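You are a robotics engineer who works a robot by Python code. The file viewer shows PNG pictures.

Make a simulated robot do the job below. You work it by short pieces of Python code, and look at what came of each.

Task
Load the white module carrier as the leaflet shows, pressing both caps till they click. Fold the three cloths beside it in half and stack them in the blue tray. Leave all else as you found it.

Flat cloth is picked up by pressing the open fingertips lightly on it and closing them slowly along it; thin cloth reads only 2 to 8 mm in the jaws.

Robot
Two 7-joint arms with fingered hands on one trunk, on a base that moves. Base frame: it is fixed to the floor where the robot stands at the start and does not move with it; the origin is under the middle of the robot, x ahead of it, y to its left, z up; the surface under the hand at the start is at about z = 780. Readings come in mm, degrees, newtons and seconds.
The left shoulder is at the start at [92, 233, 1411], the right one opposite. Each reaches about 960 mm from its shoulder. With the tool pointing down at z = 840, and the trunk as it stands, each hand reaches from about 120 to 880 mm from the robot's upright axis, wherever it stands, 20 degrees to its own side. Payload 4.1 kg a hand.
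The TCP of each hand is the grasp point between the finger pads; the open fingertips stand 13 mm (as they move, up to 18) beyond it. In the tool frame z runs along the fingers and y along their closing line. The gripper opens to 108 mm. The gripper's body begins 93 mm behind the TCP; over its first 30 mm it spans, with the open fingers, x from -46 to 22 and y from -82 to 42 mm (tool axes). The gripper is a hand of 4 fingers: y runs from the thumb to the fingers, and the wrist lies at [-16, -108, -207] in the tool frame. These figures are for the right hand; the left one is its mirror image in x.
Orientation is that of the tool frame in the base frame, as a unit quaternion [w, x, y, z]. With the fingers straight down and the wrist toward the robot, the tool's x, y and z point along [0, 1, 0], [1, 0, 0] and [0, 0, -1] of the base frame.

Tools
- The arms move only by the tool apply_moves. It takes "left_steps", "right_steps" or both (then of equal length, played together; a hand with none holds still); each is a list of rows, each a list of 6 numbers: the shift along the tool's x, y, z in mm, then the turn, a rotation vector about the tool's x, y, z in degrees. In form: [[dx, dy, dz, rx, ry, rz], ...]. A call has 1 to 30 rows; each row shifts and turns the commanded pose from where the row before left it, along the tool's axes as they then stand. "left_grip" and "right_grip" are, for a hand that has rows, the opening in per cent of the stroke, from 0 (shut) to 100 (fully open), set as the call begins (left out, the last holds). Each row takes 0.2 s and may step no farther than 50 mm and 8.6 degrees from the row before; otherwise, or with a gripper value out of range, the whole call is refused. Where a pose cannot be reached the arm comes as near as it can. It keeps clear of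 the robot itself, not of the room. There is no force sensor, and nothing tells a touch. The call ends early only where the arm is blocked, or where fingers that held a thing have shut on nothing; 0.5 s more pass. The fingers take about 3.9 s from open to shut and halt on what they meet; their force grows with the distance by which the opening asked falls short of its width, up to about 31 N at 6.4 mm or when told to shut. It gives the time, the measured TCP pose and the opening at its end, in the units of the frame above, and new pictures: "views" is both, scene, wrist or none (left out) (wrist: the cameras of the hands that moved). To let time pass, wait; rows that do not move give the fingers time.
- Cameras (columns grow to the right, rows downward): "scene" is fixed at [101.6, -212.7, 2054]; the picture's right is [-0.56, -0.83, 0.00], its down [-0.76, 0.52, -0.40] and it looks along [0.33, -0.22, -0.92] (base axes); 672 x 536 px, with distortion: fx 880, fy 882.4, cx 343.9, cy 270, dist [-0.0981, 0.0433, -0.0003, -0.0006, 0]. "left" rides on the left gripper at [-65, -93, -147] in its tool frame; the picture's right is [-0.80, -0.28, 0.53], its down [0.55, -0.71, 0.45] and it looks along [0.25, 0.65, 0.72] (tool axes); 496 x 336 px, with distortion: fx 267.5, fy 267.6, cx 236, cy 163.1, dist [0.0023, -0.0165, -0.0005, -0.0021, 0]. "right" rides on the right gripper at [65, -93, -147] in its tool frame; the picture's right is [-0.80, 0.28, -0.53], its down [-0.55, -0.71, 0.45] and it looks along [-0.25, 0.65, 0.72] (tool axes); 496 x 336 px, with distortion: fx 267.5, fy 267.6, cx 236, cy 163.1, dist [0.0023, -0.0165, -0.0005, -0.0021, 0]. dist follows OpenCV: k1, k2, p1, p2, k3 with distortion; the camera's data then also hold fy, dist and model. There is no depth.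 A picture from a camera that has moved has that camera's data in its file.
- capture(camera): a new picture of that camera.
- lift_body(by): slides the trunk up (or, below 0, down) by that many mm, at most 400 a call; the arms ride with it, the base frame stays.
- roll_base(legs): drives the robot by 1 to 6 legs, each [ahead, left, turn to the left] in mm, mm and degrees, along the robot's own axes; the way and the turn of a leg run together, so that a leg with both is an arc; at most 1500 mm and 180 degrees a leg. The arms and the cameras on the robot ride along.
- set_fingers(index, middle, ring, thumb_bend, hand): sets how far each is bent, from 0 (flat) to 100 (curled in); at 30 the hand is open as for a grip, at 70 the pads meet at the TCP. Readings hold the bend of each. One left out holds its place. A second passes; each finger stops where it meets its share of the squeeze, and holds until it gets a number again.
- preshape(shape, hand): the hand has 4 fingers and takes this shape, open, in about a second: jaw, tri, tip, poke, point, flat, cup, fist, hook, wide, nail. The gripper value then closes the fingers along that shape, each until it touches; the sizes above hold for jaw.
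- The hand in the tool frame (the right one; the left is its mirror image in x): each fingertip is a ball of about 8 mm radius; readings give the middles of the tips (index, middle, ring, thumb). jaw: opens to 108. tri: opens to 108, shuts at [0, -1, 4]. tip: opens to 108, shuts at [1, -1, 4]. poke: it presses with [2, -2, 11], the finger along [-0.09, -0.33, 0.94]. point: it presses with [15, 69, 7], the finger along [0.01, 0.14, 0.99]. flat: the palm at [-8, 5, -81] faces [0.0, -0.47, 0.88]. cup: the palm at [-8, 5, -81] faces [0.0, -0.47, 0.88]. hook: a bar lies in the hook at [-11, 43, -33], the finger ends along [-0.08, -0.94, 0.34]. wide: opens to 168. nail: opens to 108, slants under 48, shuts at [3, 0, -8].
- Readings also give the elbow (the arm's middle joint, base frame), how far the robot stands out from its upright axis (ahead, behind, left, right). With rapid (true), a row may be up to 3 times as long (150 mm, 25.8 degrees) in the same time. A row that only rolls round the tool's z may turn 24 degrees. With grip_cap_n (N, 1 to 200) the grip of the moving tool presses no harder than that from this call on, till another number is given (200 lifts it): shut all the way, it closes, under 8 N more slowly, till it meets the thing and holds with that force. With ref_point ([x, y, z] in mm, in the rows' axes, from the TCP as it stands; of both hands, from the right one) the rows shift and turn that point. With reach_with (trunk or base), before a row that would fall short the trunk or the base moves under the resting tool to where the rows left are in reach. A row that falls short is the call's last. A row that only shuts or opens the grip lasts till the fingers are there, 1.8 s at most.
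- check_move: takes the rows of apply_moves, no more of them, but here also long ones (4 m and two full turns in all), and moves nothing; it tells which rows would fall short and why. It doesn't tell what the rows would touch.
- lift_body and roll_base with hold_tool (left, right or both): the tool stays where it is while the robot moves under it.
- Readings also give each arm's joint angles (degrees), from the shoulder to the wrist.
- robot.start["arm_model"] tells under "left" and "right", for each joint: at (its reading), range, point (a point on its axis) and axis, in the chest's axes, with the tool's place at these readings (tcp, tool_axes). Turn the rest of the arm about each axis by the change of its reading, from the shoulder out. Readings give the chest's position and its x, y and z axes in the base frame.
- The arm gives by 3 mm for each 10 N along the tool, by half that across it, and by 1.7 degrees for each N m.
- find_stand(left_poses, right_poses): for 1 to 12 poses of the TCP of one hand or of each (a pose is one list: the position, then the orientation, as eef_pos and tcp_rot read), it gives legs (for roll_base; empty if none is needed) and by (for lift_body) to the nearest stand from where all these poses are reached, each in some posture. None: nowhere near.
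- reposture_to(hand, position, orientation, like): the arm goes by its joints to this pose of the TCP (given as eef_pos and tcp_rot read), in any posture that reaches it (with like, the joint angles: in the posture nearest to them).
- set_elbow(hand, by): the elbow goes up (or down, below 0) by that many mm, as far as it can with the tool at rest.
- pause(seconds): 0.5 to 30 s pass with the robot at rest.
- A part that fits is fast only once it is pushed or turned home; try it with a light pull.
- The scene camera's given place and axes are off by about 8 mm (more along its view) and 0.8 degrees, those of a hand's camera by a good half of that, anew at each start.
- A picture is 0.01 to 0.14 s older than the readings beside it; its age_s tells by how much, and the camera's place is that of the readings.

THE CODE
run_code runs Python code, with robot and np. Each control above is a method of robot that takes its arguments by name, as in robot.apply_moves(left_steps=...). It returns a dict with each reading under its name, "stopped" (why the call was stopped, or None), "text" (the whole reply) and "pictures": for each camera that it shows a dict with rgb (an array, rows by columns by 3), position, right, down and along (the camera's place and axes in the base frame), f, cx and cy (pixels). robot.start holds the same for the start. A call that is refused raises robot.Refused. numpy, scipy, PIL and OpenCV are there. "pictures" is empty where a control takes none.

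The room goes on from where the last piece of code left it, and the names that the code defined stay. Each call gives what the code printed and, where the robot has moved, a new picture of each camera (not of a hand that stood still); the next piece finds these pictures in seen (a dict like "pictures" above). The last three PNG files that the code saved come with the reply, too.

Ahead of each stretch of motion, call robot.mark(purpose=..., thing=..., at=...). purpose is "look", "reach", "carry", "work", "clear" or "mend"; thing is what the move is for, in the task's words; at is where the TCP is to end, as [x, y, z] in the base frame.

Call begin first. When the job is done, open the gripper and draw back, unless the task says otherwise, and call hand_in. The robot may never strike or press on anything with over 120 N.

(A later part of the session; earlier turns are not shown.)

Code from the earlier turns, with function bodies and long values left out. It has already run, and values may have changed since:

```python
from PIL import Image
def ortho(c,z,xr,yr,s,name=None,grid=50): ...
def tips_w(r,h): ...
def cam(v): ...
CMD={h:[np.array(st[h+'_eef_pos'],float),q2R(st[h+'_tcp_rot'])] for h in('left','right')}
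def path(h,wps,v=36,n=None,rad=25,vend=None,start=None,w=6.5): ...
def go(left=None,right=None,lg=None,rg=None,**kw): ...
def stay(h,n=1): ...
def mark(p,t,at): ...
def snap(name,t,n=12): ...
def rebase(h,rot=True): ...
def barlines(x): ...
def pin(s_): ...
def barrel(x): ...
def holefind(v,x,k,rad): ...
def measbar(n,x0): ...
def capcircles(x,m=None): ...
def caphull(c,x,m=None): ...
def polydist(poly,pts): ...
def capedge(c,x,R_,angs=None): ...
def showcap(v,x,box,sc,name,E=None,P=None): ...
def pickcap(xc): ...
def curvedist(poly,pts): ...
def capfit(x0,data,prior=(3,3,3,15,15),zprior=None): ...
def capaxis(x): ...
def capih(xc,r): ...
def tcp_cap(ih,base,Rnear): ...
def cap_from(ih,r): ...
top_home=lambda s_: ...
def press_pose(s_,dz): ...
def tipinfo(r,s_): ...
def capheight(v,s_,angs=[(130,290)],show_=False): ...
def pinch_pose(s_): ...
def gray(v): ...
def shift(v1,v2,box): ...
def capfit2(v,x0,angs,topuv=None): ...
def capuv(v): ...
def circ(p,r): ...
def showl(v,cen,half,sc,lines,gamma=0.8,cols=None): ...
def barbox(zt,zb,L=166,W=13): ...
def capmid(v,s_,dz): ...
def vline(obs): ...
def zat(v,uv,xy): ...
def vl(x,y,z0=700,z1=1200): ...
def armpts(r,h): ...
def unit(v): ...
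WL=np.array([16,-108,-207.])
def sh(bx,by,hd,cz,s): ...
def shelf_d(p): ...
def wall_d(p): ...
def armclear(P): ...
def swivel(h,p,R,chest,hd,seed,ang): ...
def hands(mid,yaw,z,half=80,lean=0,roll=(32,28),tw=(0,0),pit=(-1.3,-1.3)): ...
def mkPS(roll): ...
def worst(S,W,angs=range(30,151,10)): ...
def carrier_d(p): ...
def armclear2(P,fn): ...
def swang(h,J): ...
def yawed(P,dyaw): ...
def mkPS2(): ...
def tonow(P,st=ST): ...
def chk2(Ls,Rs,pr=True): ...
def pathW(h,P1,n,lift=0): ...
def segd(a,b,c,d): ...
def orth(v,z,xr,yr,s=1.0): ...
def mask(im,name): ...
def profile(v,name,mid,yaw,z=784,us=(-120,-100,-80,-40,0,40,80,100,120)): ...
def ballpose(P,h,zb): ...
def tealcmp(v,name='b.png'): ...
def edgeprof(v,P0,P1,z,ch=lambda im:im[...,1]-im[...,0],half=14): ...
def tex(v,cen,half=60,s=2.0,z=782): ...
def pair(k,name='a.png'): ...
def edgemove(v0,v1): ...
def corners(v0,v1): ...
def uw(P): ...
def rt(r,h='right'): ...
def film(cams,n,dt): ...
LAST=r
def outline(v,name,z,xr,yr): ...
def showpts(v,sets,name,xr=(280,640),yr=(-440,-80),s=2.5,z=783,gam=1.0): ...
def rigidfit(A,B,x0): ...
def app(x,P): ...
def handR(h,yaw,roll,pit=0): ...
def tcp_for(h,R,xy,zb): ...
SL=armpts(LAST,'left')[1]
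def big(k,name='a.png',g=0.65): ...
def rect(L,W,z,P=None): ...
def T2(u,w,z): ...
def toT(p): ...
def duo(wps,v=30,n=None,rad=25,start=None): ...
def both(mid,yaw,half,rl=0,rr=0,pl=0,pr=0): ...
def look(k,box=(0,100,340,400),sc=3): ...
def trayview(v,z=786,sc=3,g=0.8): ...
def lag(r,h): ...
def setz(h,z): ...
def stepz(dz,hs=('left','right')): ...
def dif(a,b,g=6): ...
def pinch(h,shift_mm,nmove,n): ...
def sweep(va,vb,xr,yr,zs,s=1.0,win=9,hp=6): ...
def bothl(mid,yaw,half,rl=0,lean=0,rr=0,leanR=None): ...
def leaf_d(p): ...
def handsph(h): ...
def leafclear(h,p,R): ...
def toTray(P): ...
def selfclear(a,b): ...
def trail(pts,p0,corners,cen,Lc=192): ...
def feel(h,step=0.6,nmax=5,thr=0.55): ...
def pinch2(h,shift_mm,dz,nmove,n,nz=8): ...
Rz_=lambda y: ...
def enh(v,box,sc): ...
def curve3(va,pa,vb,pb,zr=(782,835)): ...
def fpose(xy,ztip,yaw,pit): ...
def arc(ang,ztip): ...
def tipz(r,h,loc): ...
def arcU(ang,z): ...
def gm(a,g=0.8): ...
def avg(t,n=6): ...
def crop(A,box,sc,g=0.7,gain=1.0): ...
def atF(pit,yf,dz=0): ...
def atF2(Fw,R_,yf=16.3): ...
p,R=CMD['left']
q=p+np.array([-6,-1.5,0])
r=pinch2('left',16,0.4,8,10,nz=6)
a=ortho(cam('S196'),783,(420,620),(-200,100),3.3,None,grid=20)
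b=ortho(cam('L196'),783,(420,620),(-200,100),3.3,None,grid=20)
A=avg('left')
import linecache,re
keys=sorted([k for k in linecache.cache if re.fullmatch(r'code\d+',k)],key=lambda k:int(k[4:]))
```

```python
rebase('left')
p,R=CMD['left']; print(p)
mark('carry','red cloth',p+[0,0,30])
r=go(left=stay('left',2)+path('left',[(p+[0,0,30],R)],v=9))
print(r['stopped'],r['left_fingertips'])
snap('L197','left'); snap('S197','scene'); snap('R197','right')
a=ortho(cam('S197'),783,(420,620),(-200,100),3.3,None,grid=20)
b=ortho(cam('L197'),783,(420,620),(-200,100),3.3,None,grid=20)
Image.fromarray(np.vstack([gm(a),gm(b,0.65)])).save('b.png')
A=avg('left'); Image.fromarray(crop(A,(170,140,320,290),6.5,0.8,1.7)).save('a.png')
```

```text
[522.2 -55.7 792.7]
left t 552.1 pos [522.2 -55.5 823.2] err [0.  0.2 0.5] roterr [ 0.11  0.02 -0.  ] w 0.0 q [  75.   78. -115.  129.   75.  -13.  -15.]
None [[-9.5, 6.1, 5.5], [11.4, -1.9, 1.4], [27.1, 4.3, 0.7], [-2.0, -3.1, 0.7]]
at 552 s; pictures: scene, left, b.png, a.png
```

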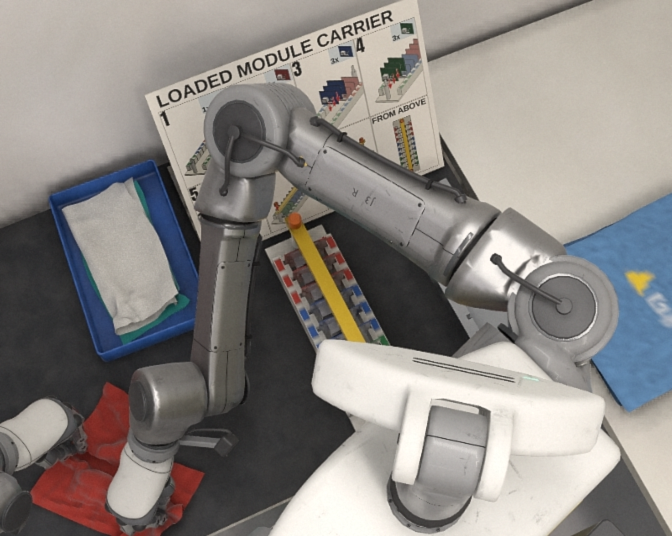

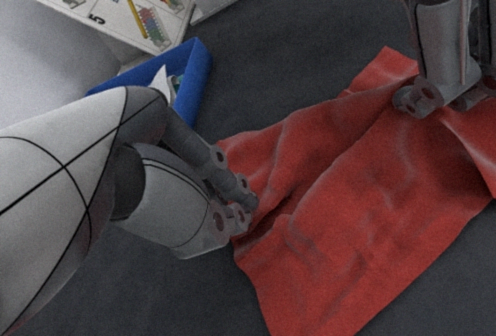

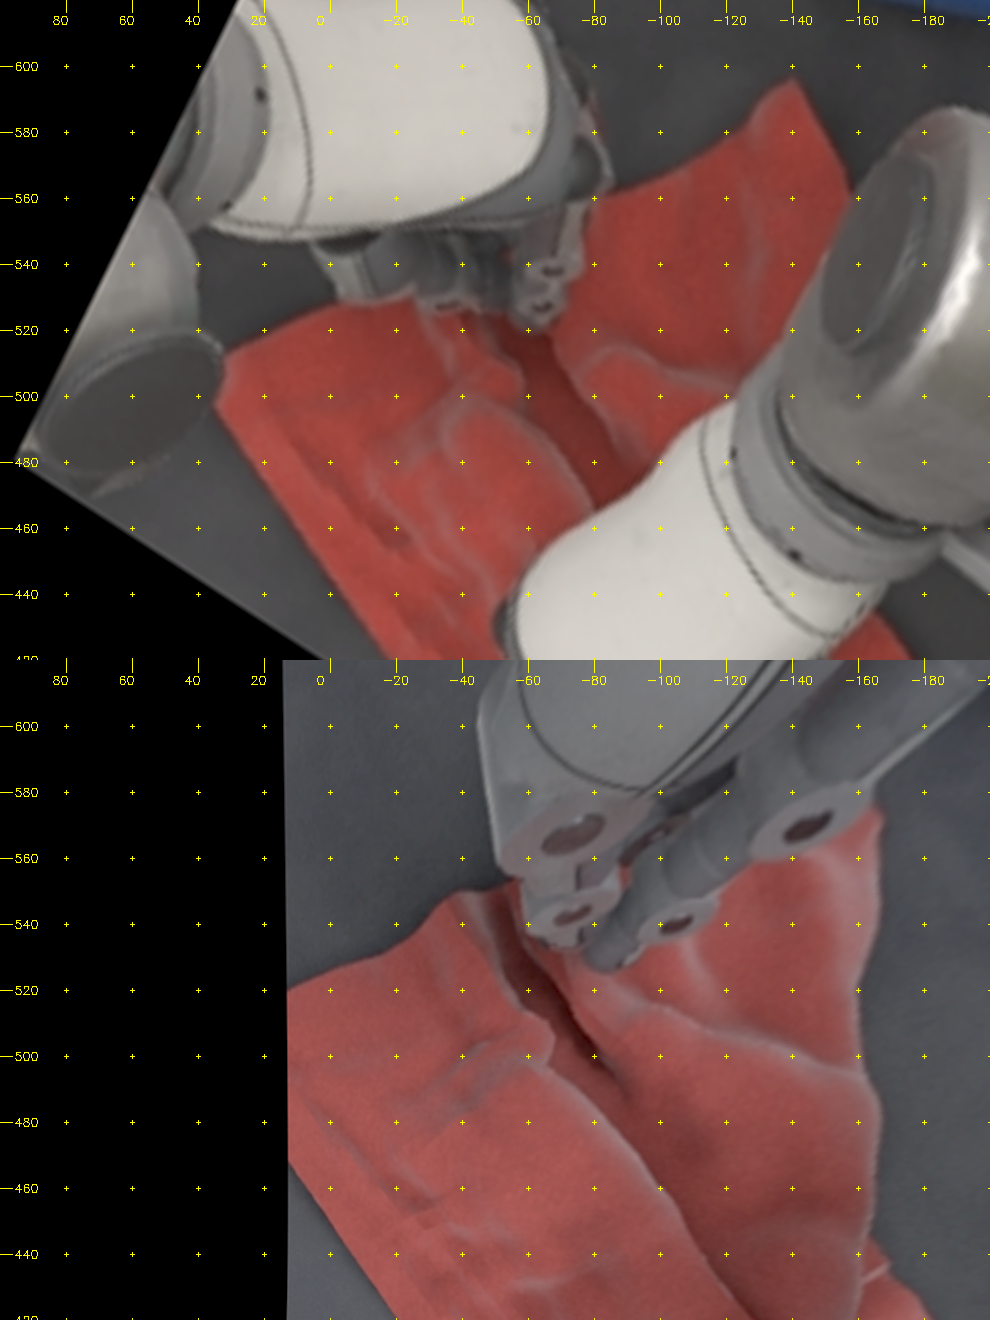

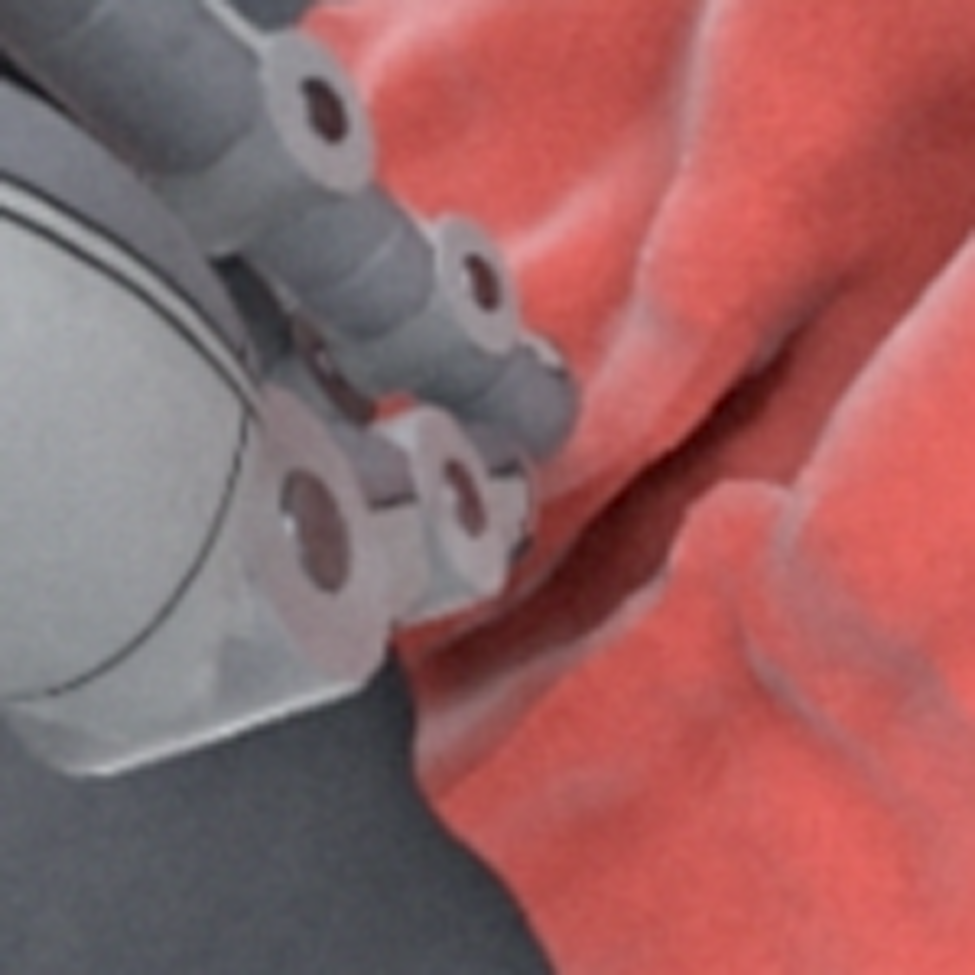

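```python
RW=handR('left',22,0,4)
p0=atF2((505,-11,790.8),RW); p,R=CMD['left']
ps=path('left',[(p0+[0,0,24],RW),(p0,RW)],v=13,rad=14); print(len(ps),p0)
mark('mend','red cloth',p0)
r=go(left=ps,lg=16)
print(r['stopped'],tips_w(r,'left'),r['left_fingertips'])
b,zs=feel('left',step=0.6,nmax=4,thr=0.5)
print(tips_w(LAST,'left'),LAST['left_fingertips'])
snap('L198','left'); snap('S198','scene')
a=ortho(cam('S198'),783,(420,620),(-200,100),3.3,None,grid=20)
b=ortho(cam('L198'),783,(420,620),(-200,100),3.3,None,grid=20)
Image.fromarray(np.vstack([gm(a),gm(b,0.65)])).save('b.png')
```

```text
10 [498.1    3.42 796.33]
left t 554.6 pos [498.5   3.5 796.6] err [0.4  0.08 0.27] roterr [-0.29  0.14  0.07] w 18.1 q [  73.   82. -118.  127.   77.  -13.  -20.]
None [[496.03 -14.99 791.92]
 [513.77  -7.64 791.98]
 [529.39  -2.54 795.15]
 [491.07  19.29 795.32]] [[-9.2, 16.5, 3.6], [10.0, 16.3, 3.6], [26.4, 17.2, 0.4], [-1.0, -17.3, 2.4]]
left t 555.3 pos [498.6   3.6 795.8] err [0.5  0.18 0.07] roterr [-0.29  0.14  0.07] w 18.1 q [  73.   82. -118.  127.   76.  -13.  -20.]
left t 556.0 pos [498.7   3.8 794.9] err [ 0.6   0.38 -0.23] roterr [-0.29  0.14  0.07] w 18.1 q [  73.   81. -118.  127.   76.  -13.  -20.]
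left t 556.7 pos [498.6   3.7 794.9] err [0.5  0.28 0.37] roterr [-0.29  0.14  0.07] w 18.1 q [  73.   81. -118.  127.   76.  -13.  -20.]
left t 557.4 pos [498.7   3.8 794.3] err [0.6  0.38 0.37] roterr [-0.29  0.14  0.07] w 18.1 q [  73.   81. -118.  126.   76.  -13.  -20.]
baseline 0.27 z [795.8, 794.9, 794.9, 794.3] lag 0.1
[[496.23 -14.69 789.62]
 [513.97  -7.34 789.68]
 [529.59  -2.24 792.85]
 [491.27  19.59 793.02]] [[-9.2, 16.5, 3.6], [10.0, 16.3, 3.6], [26.4, 17.2, 0.4], [-1.0, -17.3, 2.4]]
at 557 s; pictures: scene, left, b.png
```

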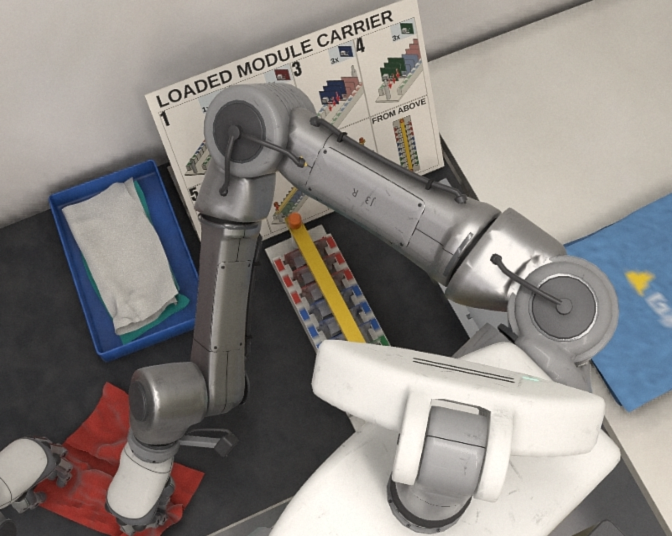

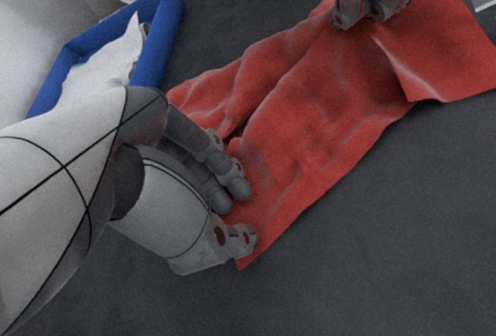

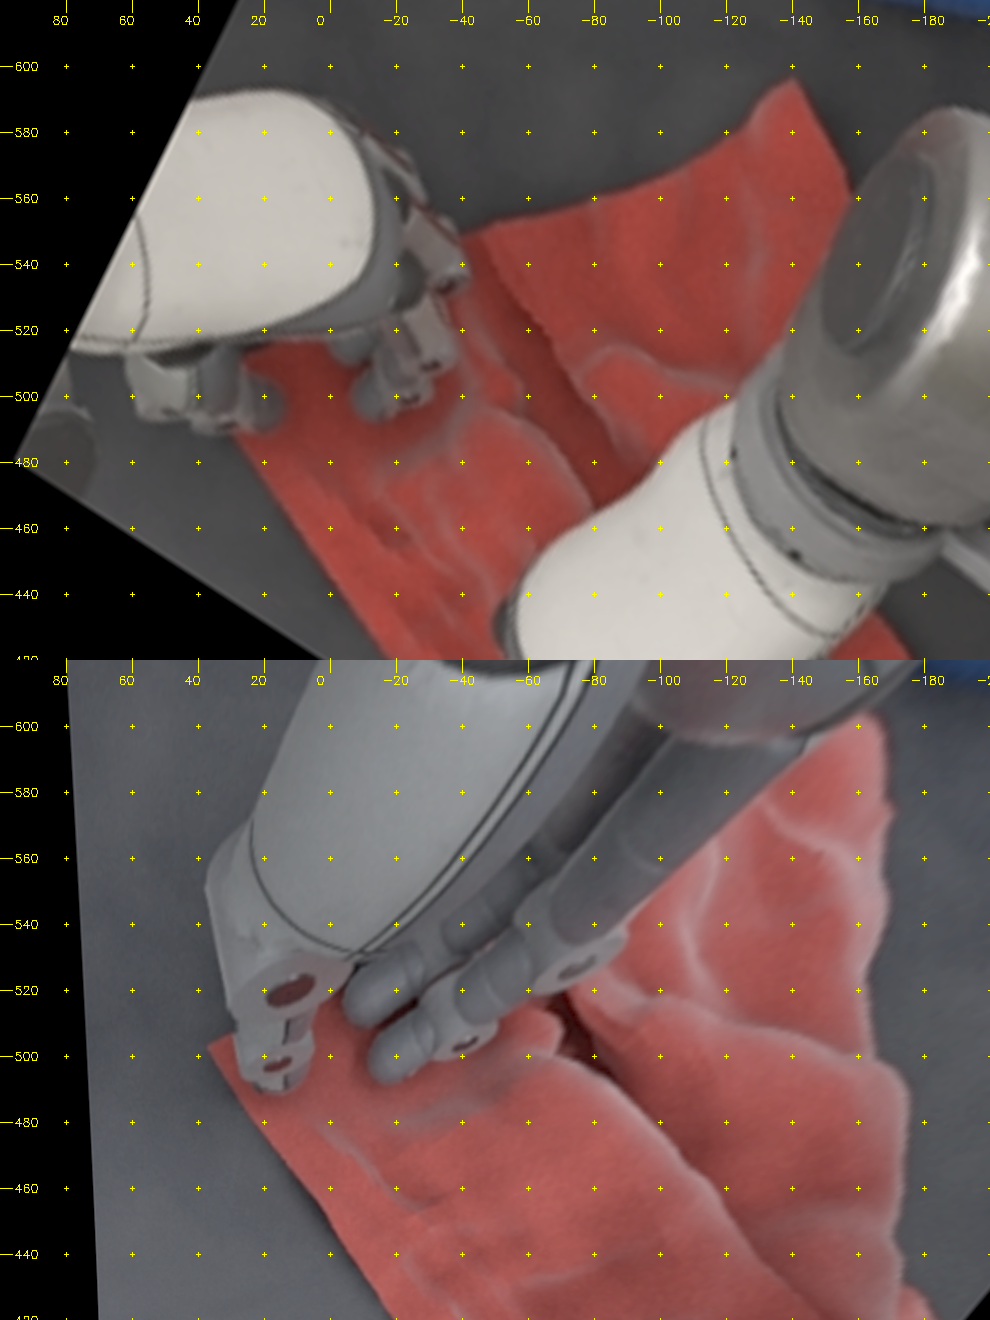

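```python
p,R=CMD['left']; pz=p-np.array([0,0,1.2])
p1=pz+np.array([-19,49,0]); R1=handR('left',24,0,4)
pr,RR_=CMD['right']; pr1=pr+np.array([2,20,0])
lp=[(pz,R),(pz,R)]+path('left',[(p1,R1)],v=8,start=(pz,R))
rp=path('right',[(pr1,RR_)],n=len(lp)-3)
print(len(lp),worst(SL,p1+R1@WL))
mark('mend','red cloth',p1)
r=go(left=lp,right=rp)
print(r['stopped'],tips_w(r,'left'),r['left_fingertips'],r['right_fingertips'])
snap('L199','left'); snap('S199','scene'); snap('R199','right')
a=ortho(cam('S199'),783,(420,620),(-200,100),3.3,None,grid=20)
b=ortho(cam('L199'),783,(420,620),(-200,100),3.3,None,grid=20)
Image.fromarray(np.vstack([gm(a),gm(b,0.65)])).save('b.png'); big(199)
```

```text
12 46.09142147584976
left t 560.3 pos [479.6  51.6 794.5] err [ 0.5  -0.82  1.77] roterr [-0.02  0.03  0.1 ] w 17.3 q [  73.   86. -117.  125.   97.  -14.  -41.]
right t 560.3 pos [381.7 -95.9 824.1] err [-0.3 -0.9  0.1] roterr [ 0.19  0.09 -0.04] w 0.0 q [  94.    7. -117.  110.   30.  -17.   57.]
None [[477.91  32.46 788.32]
 [494.46  41.51 788.83]
 [510.68  46.63 792.92]
 [471.63  67.13 793.31]] [[-9.3, 17.2, 5.0], [9.5, 15.6, 4.6], [26.4, 17.2, 0.4], [-1.0, -17.3, 2.4]] [[11.2, 5.6, 4.7], [-11.1, 7.5, 2.6], [-27.4, 1.4, 0.3], [2.3, -2.2, 1.5]]
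at 560 s; pictures: scene, right, left, b.png, a.png
```

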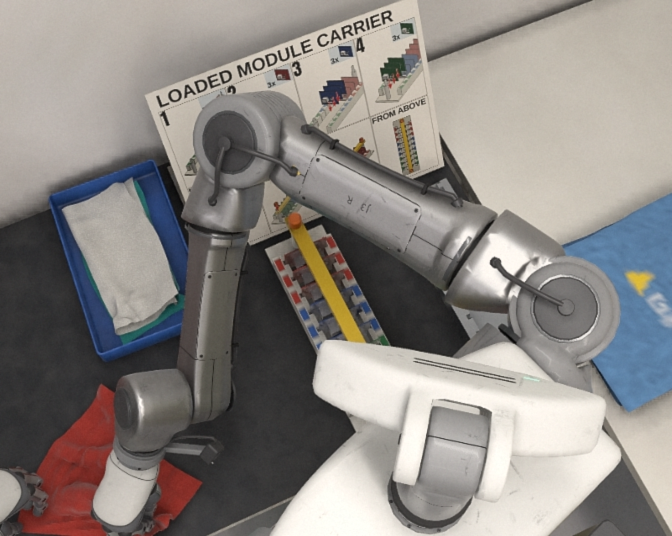

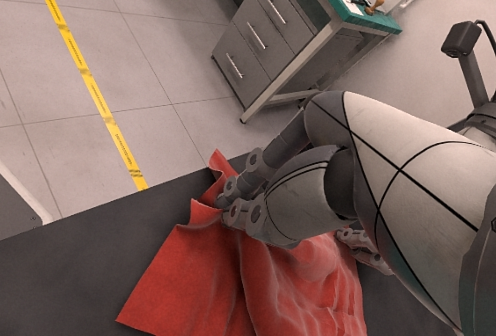

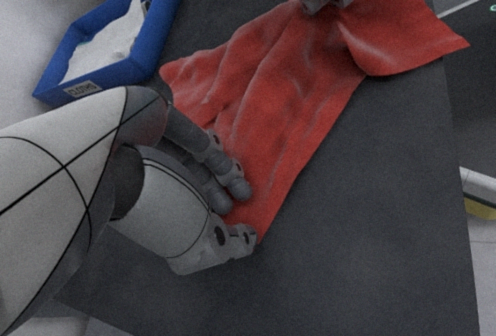

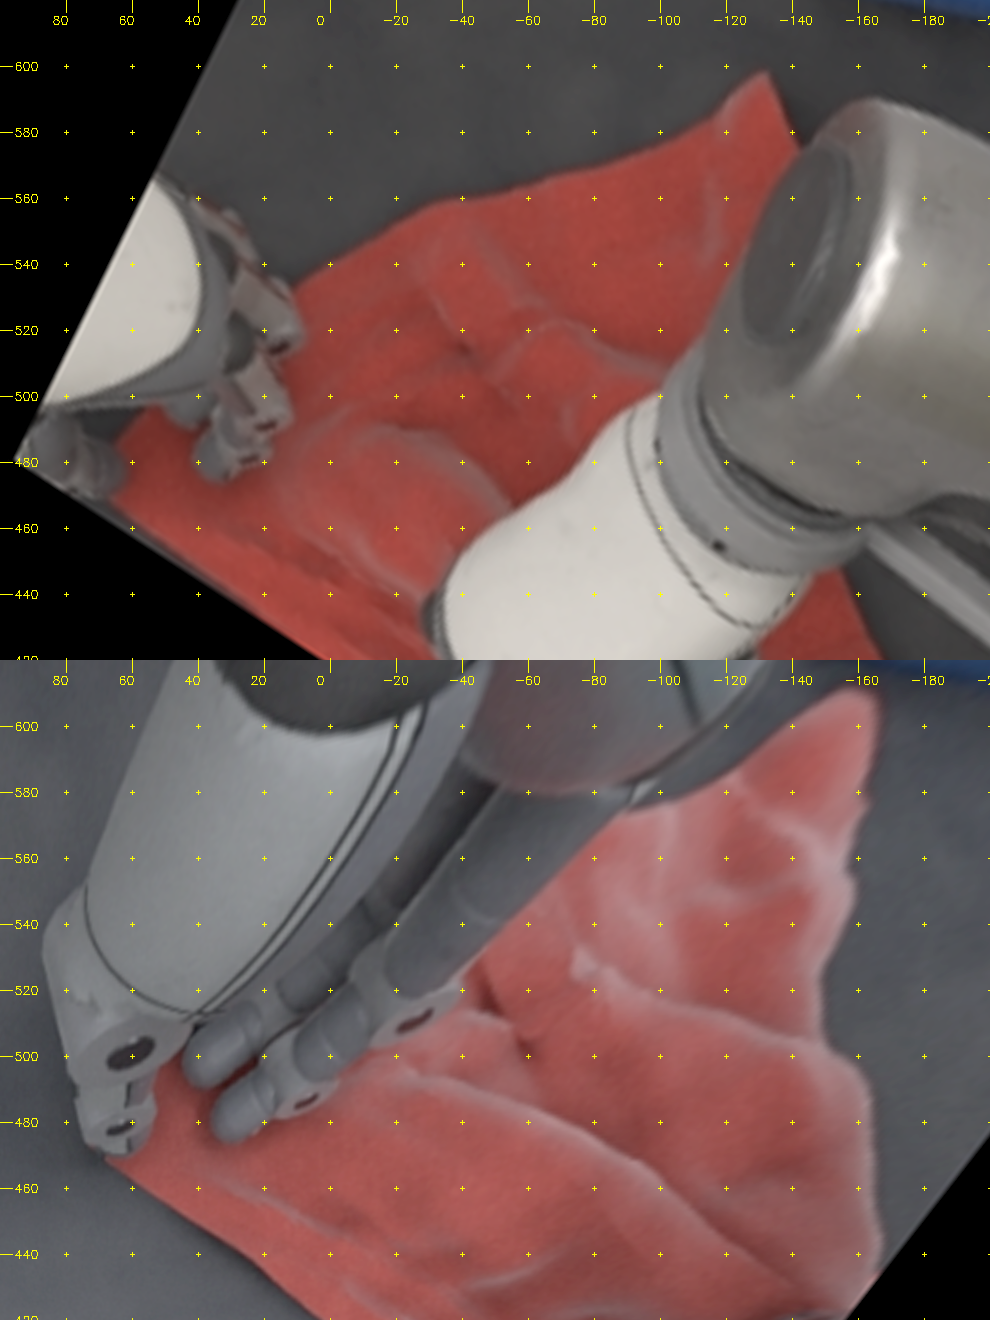

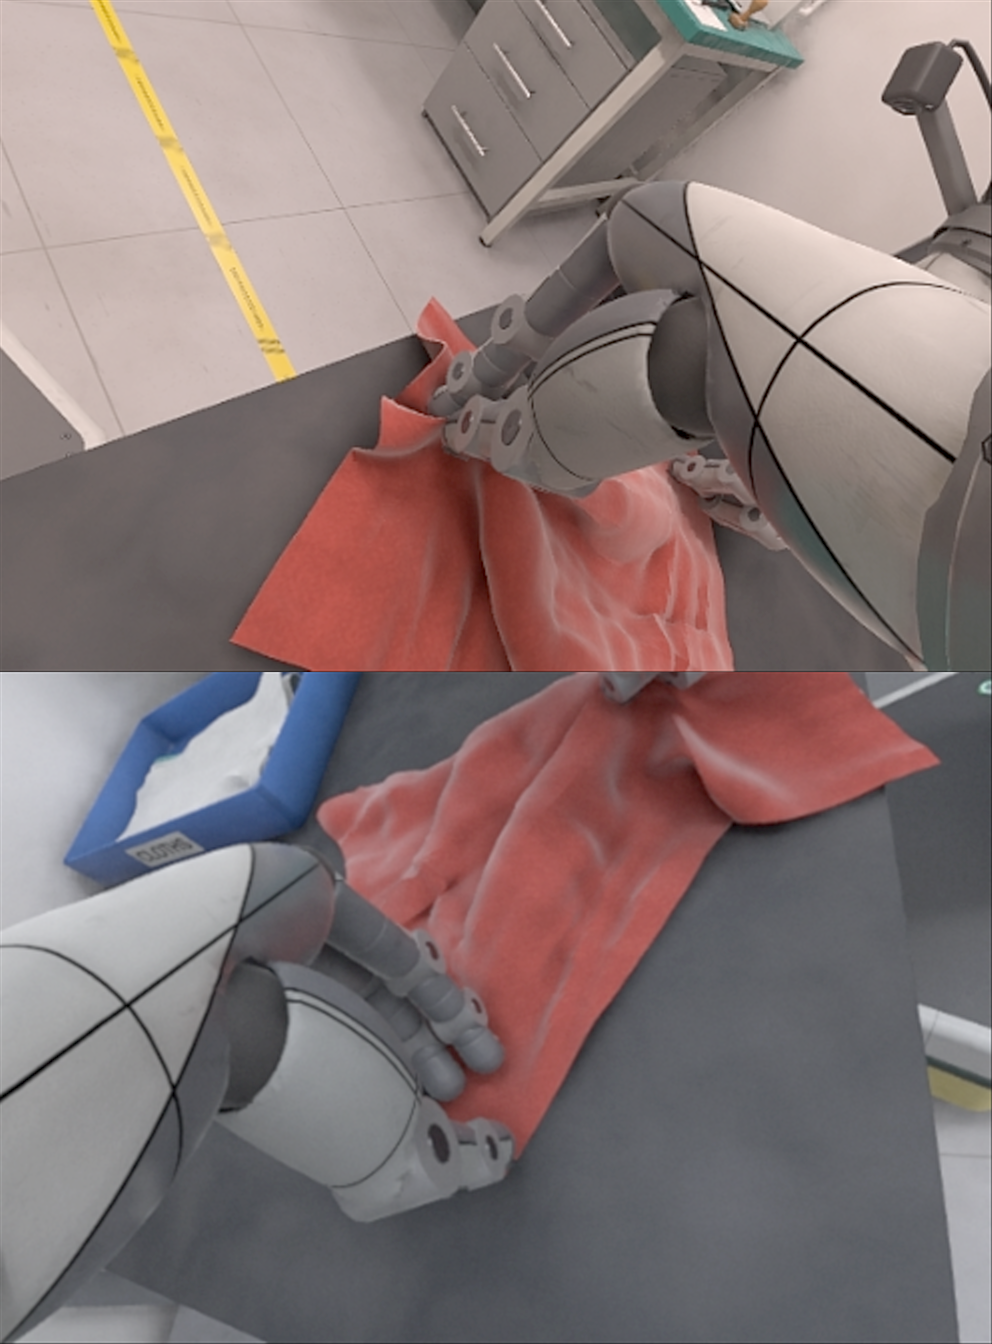

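```python
RM=handR('left',25,0,-1.5)
pt=np.array([526,-35,794.6]); p,R=CMD['left']
print(selfclear((pt,RM),tuple(CMD['right'])))
ps=path('left',[(p+[0,0,24],R),(pt+[0,0,24],RM),(pt,RM)],v=19,rad=12); print(len(ps))
mark('reach','red cloth',pt)
r=go(left=ps,lg=24)
print(r['stopped'],tips_w(r,'left'),r['left_fingertips'])
snap('L200','left'); snap('S200','scene')
a=ortho(cam('S200'),783,(420,620),(-200,100),3.3,None,grid=20)
b=ortho(cam('L200'),783,(420,620),(-200,100),3.3,None,grid=20)
Image.fromarray(np.vstack([gm(a),gm(b,0.65)])).save('b.png')
A=avg('left'); Image.fromarray(crop(A,(170,140,320,290),6.5,0.8,1.7)).save('a.png')
```

```text
48.920175410730366
11
left t 563.0 pos [526.3 -35.  795. ] err [0.3 0.  0.4] roterr [ 0.06  0.15 -0.07] w 26.2 q [  65.   78. -109.  125.   66.  -11.   -8.]
None [[527.   -57.95 791.91]
 [542.58 -49.24 791.52]
 [559.65 -42.57 795.6 ]
 [517.54 -15.56 791.66]] [[-9.1, 21.0, 3.6], [8.7, 19.7, 4.0], [27.0, 21.0, 0.0], [0.3, -21.4, 2.8]]
at 563 s; pictures: scene, left, b.png, a.png
```

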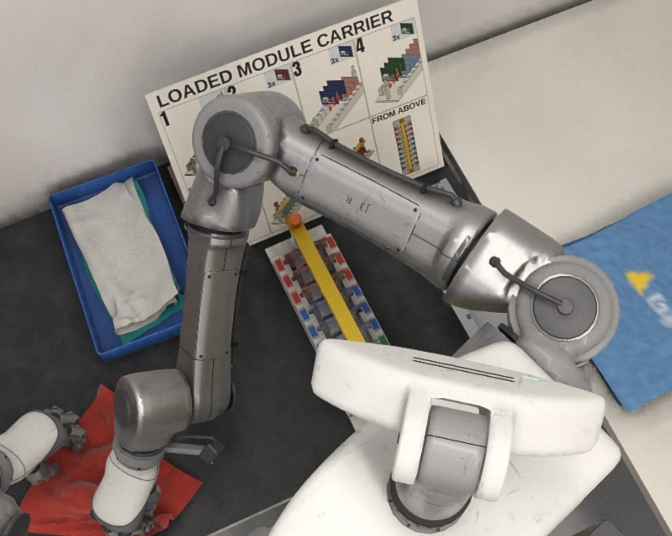

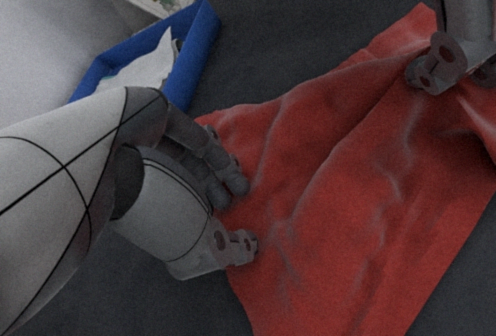

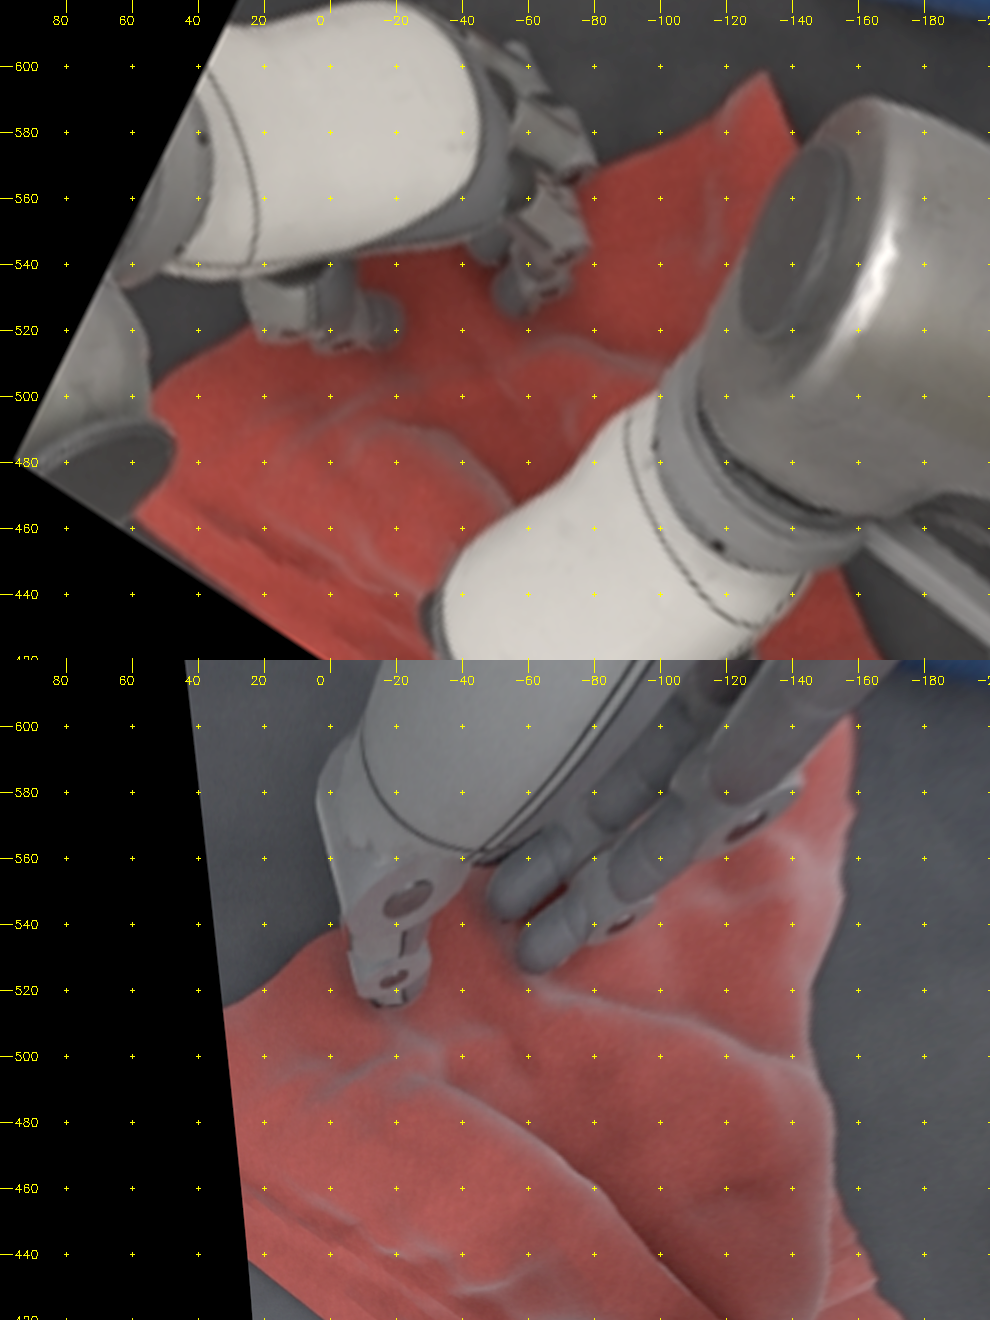

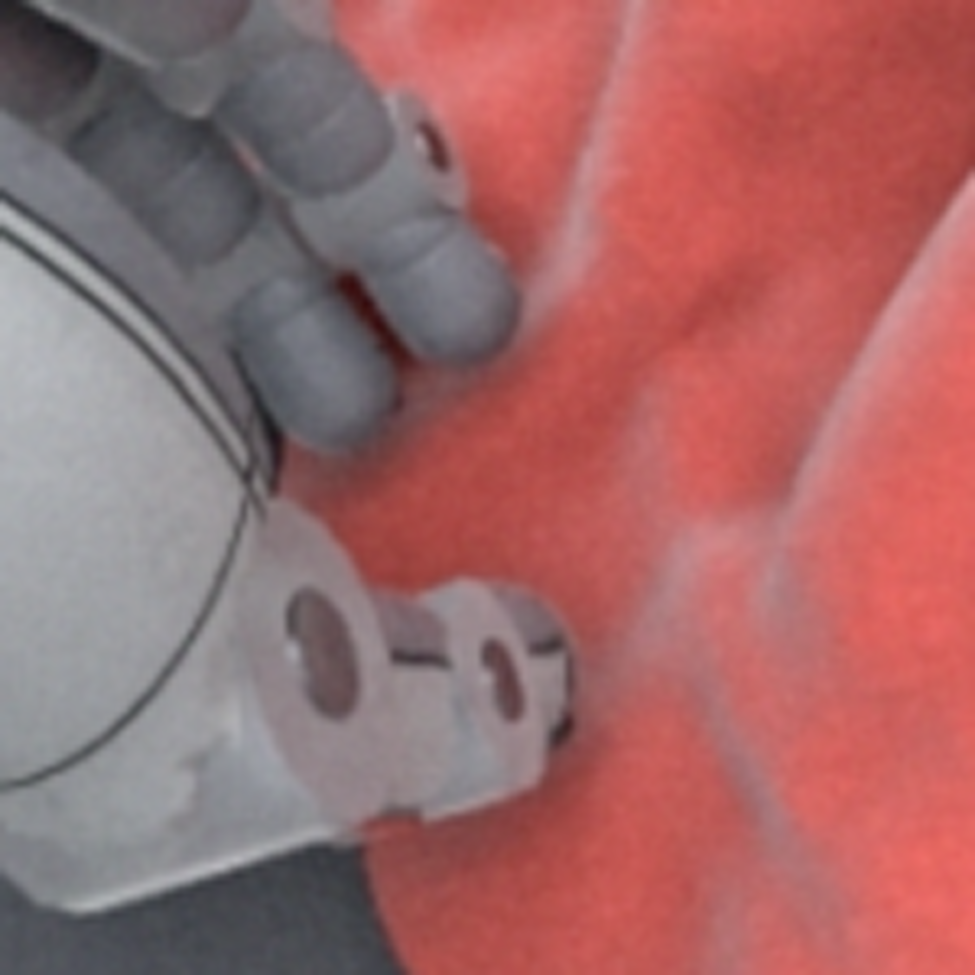

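```python
p,R=CMD['left']
r=go(left=[setz('left',p[2]-2.0)])
print(tips_w(r,'left')[:,2])
b,zs=feel('left',step=0.5,nmax=3,thr=0.55)
print(tips_w(LAST,'left'),LAST['left_fingertips'])
```

```text
left t 563.7 pos [526.2 -34.9 793.4] err [0.2 0.1 0.8] roterr [ 0.06  0.15 -0.07] w 26.4 q [  65.   78. -108.  125.   66.  -11.   -8.]
[790.31 789.92 794.   790.06]
left t 564.4 pos [526.3 -35.2 793.6] err [ 0.3 -0.2  1.5] roterr [ 0.19  0.06 -0.07] w 25.8 q [  65.   78. -108.  125.   66.  -11.   -8.]
baseline 0.8 z [793.6] lag 0.7
[[526.99 -58.15 790.47]
 [542.57 -49.43 790.06]
 [559.65 -42.78 794.11]
 [517.54 -15.75 790.31]] [[-9.1, 21.0, 3.6], [8.7, 19.7, 4.0], [27.0, 21.0, 0.0], [0.3, -21.4, 2.8]]
at 564 s; pictures: scene
```

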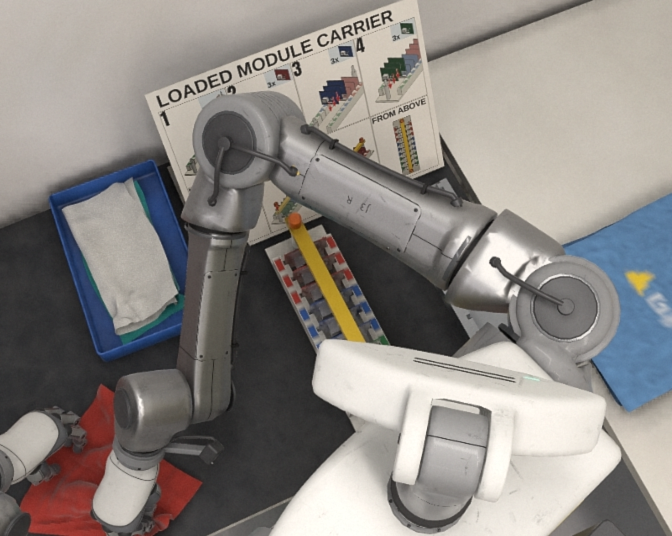

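```python
r=go(left=[setz('left',CMD['left'][0][2]-0.7)])
print(tips_w(r,'left')[:,2],r['left_fingertips'])
```

```text
left t 565.1 pos [526.4 -35.4 793.6] err [ 0.4 -0.4  2.2] roterr [ 0.19  0.06 -0.07] w 25.6 q [  65.   78. -108.  125.   66.  -11.   -7.]
[790.47 790.06 794.11 790.31] [[-9.1, 21.0, 3.6], [8.7, 19.7, 4.0], [27.0, 21.0, 0.0], [0.3, -21.4, 2.8]]
at 565 s; pictures: scene
```

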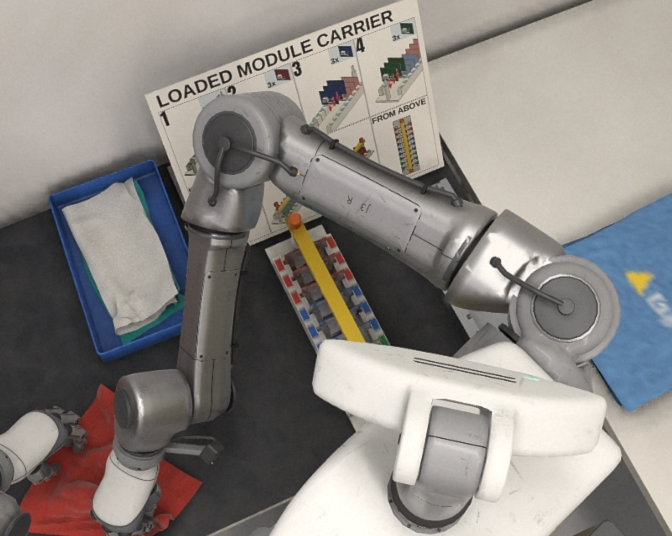

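```python
r=pinch2('left',7,-0.4,5,8,nz=1)
print(r['stopped'],tips_w(r,'left'),r['left_fingertips'],r['left_bend'])
snap('L201','left'); snap('S201','scene')
a=ortho(cam('S201'),783,(420,620),(-200,100),3.3,None,grid=20)
b=ortho(cam('L201'),783,(420,620),(-200,100),3.3,None,grid=20)
Image.fromarray(np.vstack([gm(a),gm(b,0.65)])).save('b.png')
A=avg('left'); Image.fromarray(crop(A,(170,140,320,290),6.5,0.8,1.7)).save('a.png')
```

```text
left t 567.2 pos [523.4 -28.  792.6] err [0.36 0.66 0.8 ] roterr [ 0.06  0.15 -0.07] w 0.0 q [  66.   79. -110.  125.   68.  -10.  -10.]
None [[516.53 -34.53 788.55]
 [529.58 -15.73 792.21]
 [547.86 -16.1  793.06]
 [520.45 -26.19 792.22]] [[-9.0, 2.9, 4.1], [10.8, -8.5, 0.2], [27.2, -0.4, -0.4], [-1.9, -2.9, 0.3]] [70.0, 74.0, 72.0, 69.0]
at 567 s; pictures: scene, left, b.png, a.png
```

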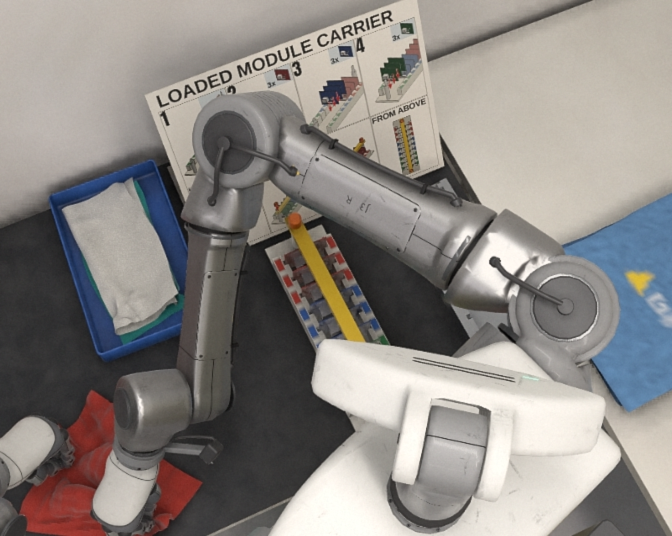

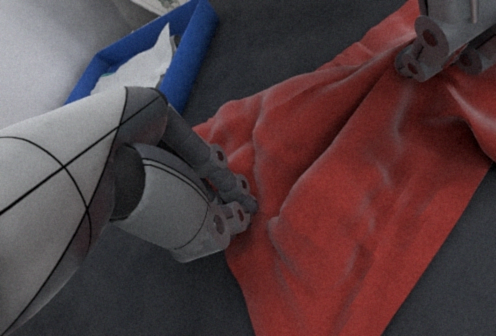

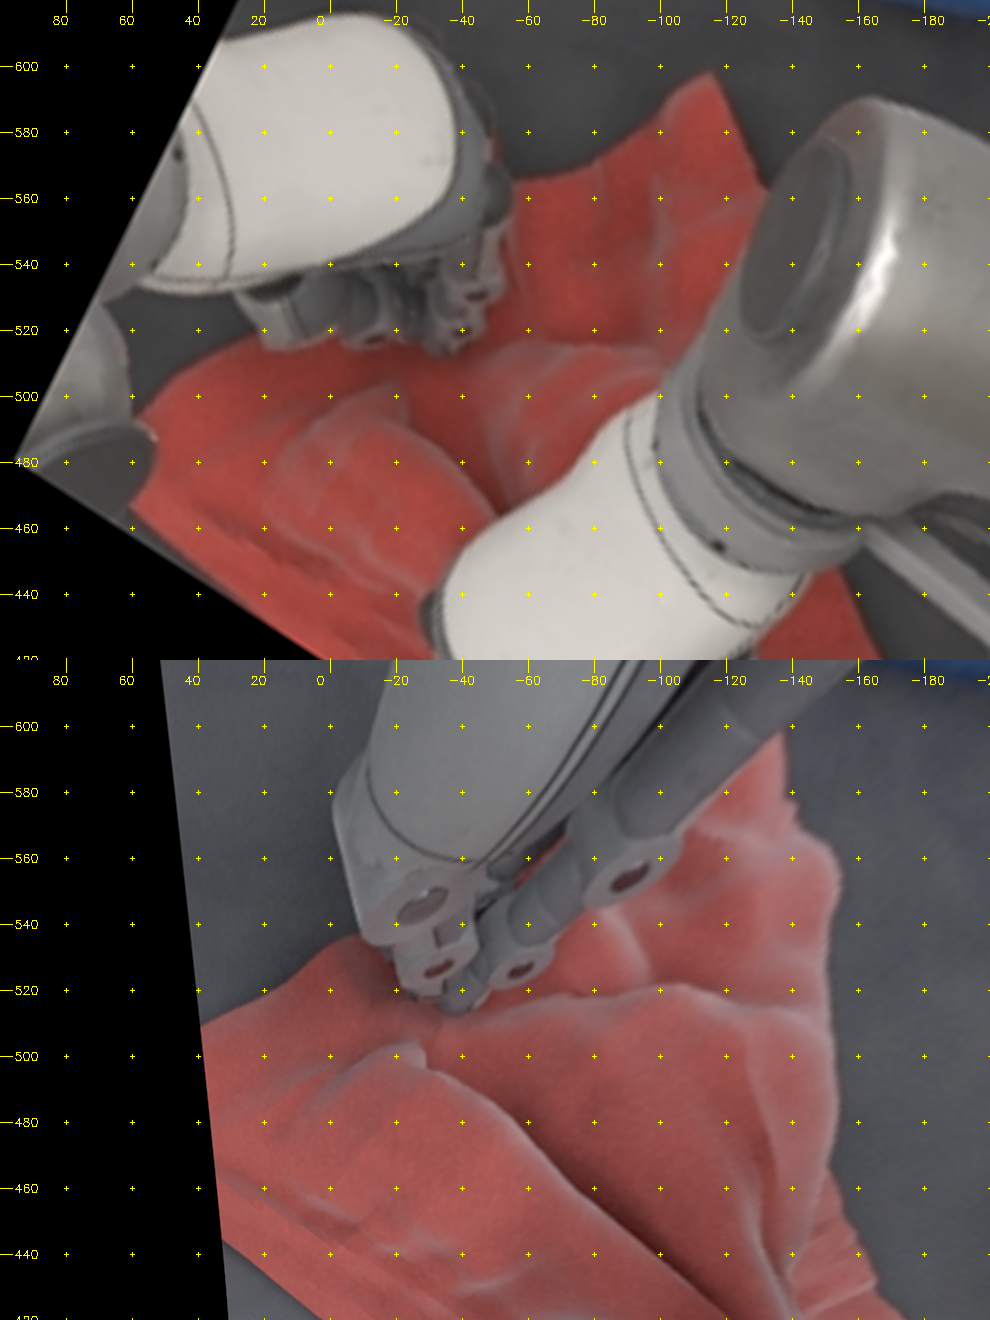

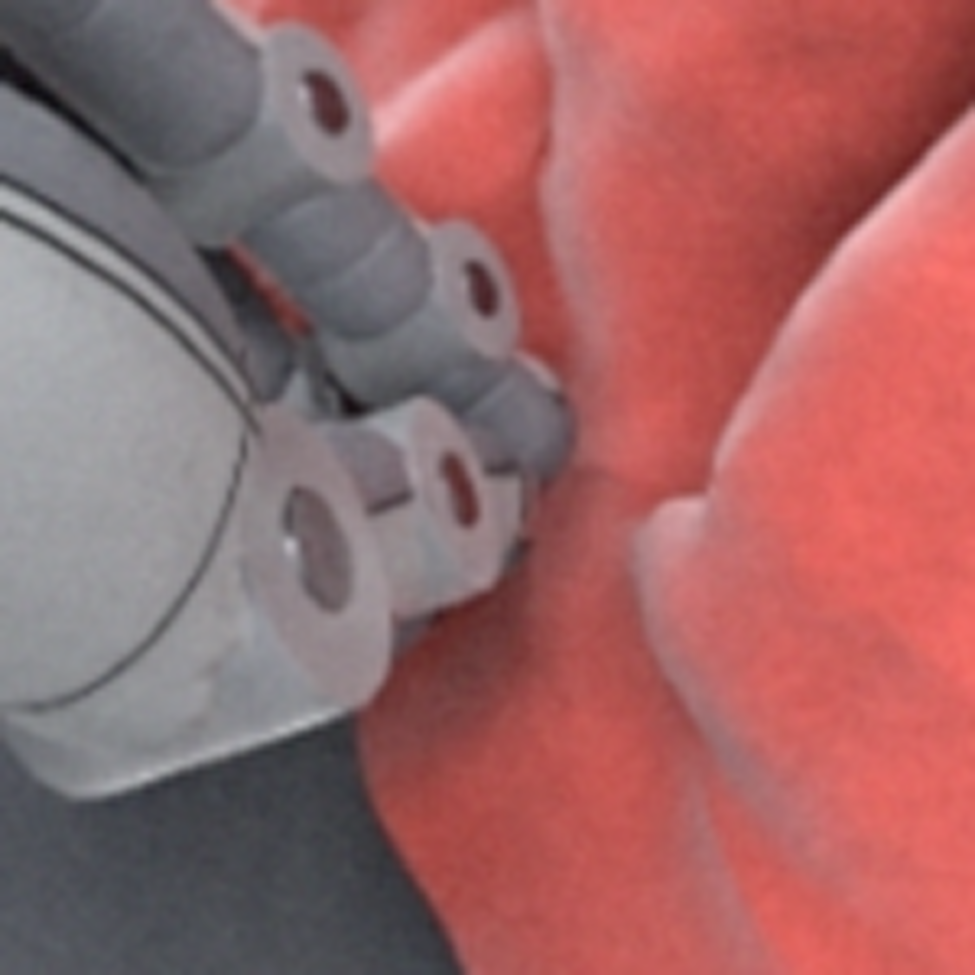

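```python
p,R=CMD['left']
mark('mend','red cloth',p+[0,0,24])
r=go(left=path('left',[(p+[0,0,24],R)],v=10))
print(r['stopped'],r['left_fingertips'])
snap('L202','left'); snap('S202','scene'); snap('R202','right')
a=ortho(cam('S202'),783,(420,620),(-200,100),3.3,None,grid=20)
b=ortho(cam('L202'),783,(420,620),(-200,100),3.3,None,grid=20)
Image.fromarray(np.vstack([gm(a),gm(b,0.65)])).save('b.png')
A=avg('left'); Image.fromarray(crop(A,(170,140,370,336),5,0.8,1.7)).save('a.png')
B=avg('right'); Image.fromarray(crop(B,(230,210,400,336),6,1.0,1.1)).save('c.png')
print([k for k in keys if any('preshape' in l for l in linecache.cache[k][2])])
```

```text
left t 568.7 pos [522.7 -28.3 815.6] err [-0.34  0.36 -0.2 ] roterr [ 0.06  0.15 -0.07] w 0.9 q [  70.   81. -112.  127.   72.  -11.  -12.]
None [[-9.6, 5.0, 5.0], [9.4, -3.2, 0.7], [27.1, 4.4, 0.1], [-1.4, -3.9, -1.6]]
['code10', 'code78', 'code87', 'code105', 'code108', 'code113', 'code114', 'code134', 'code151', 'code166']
at 569 s; pictures: scene, left, b.png, a.png, c.png
```

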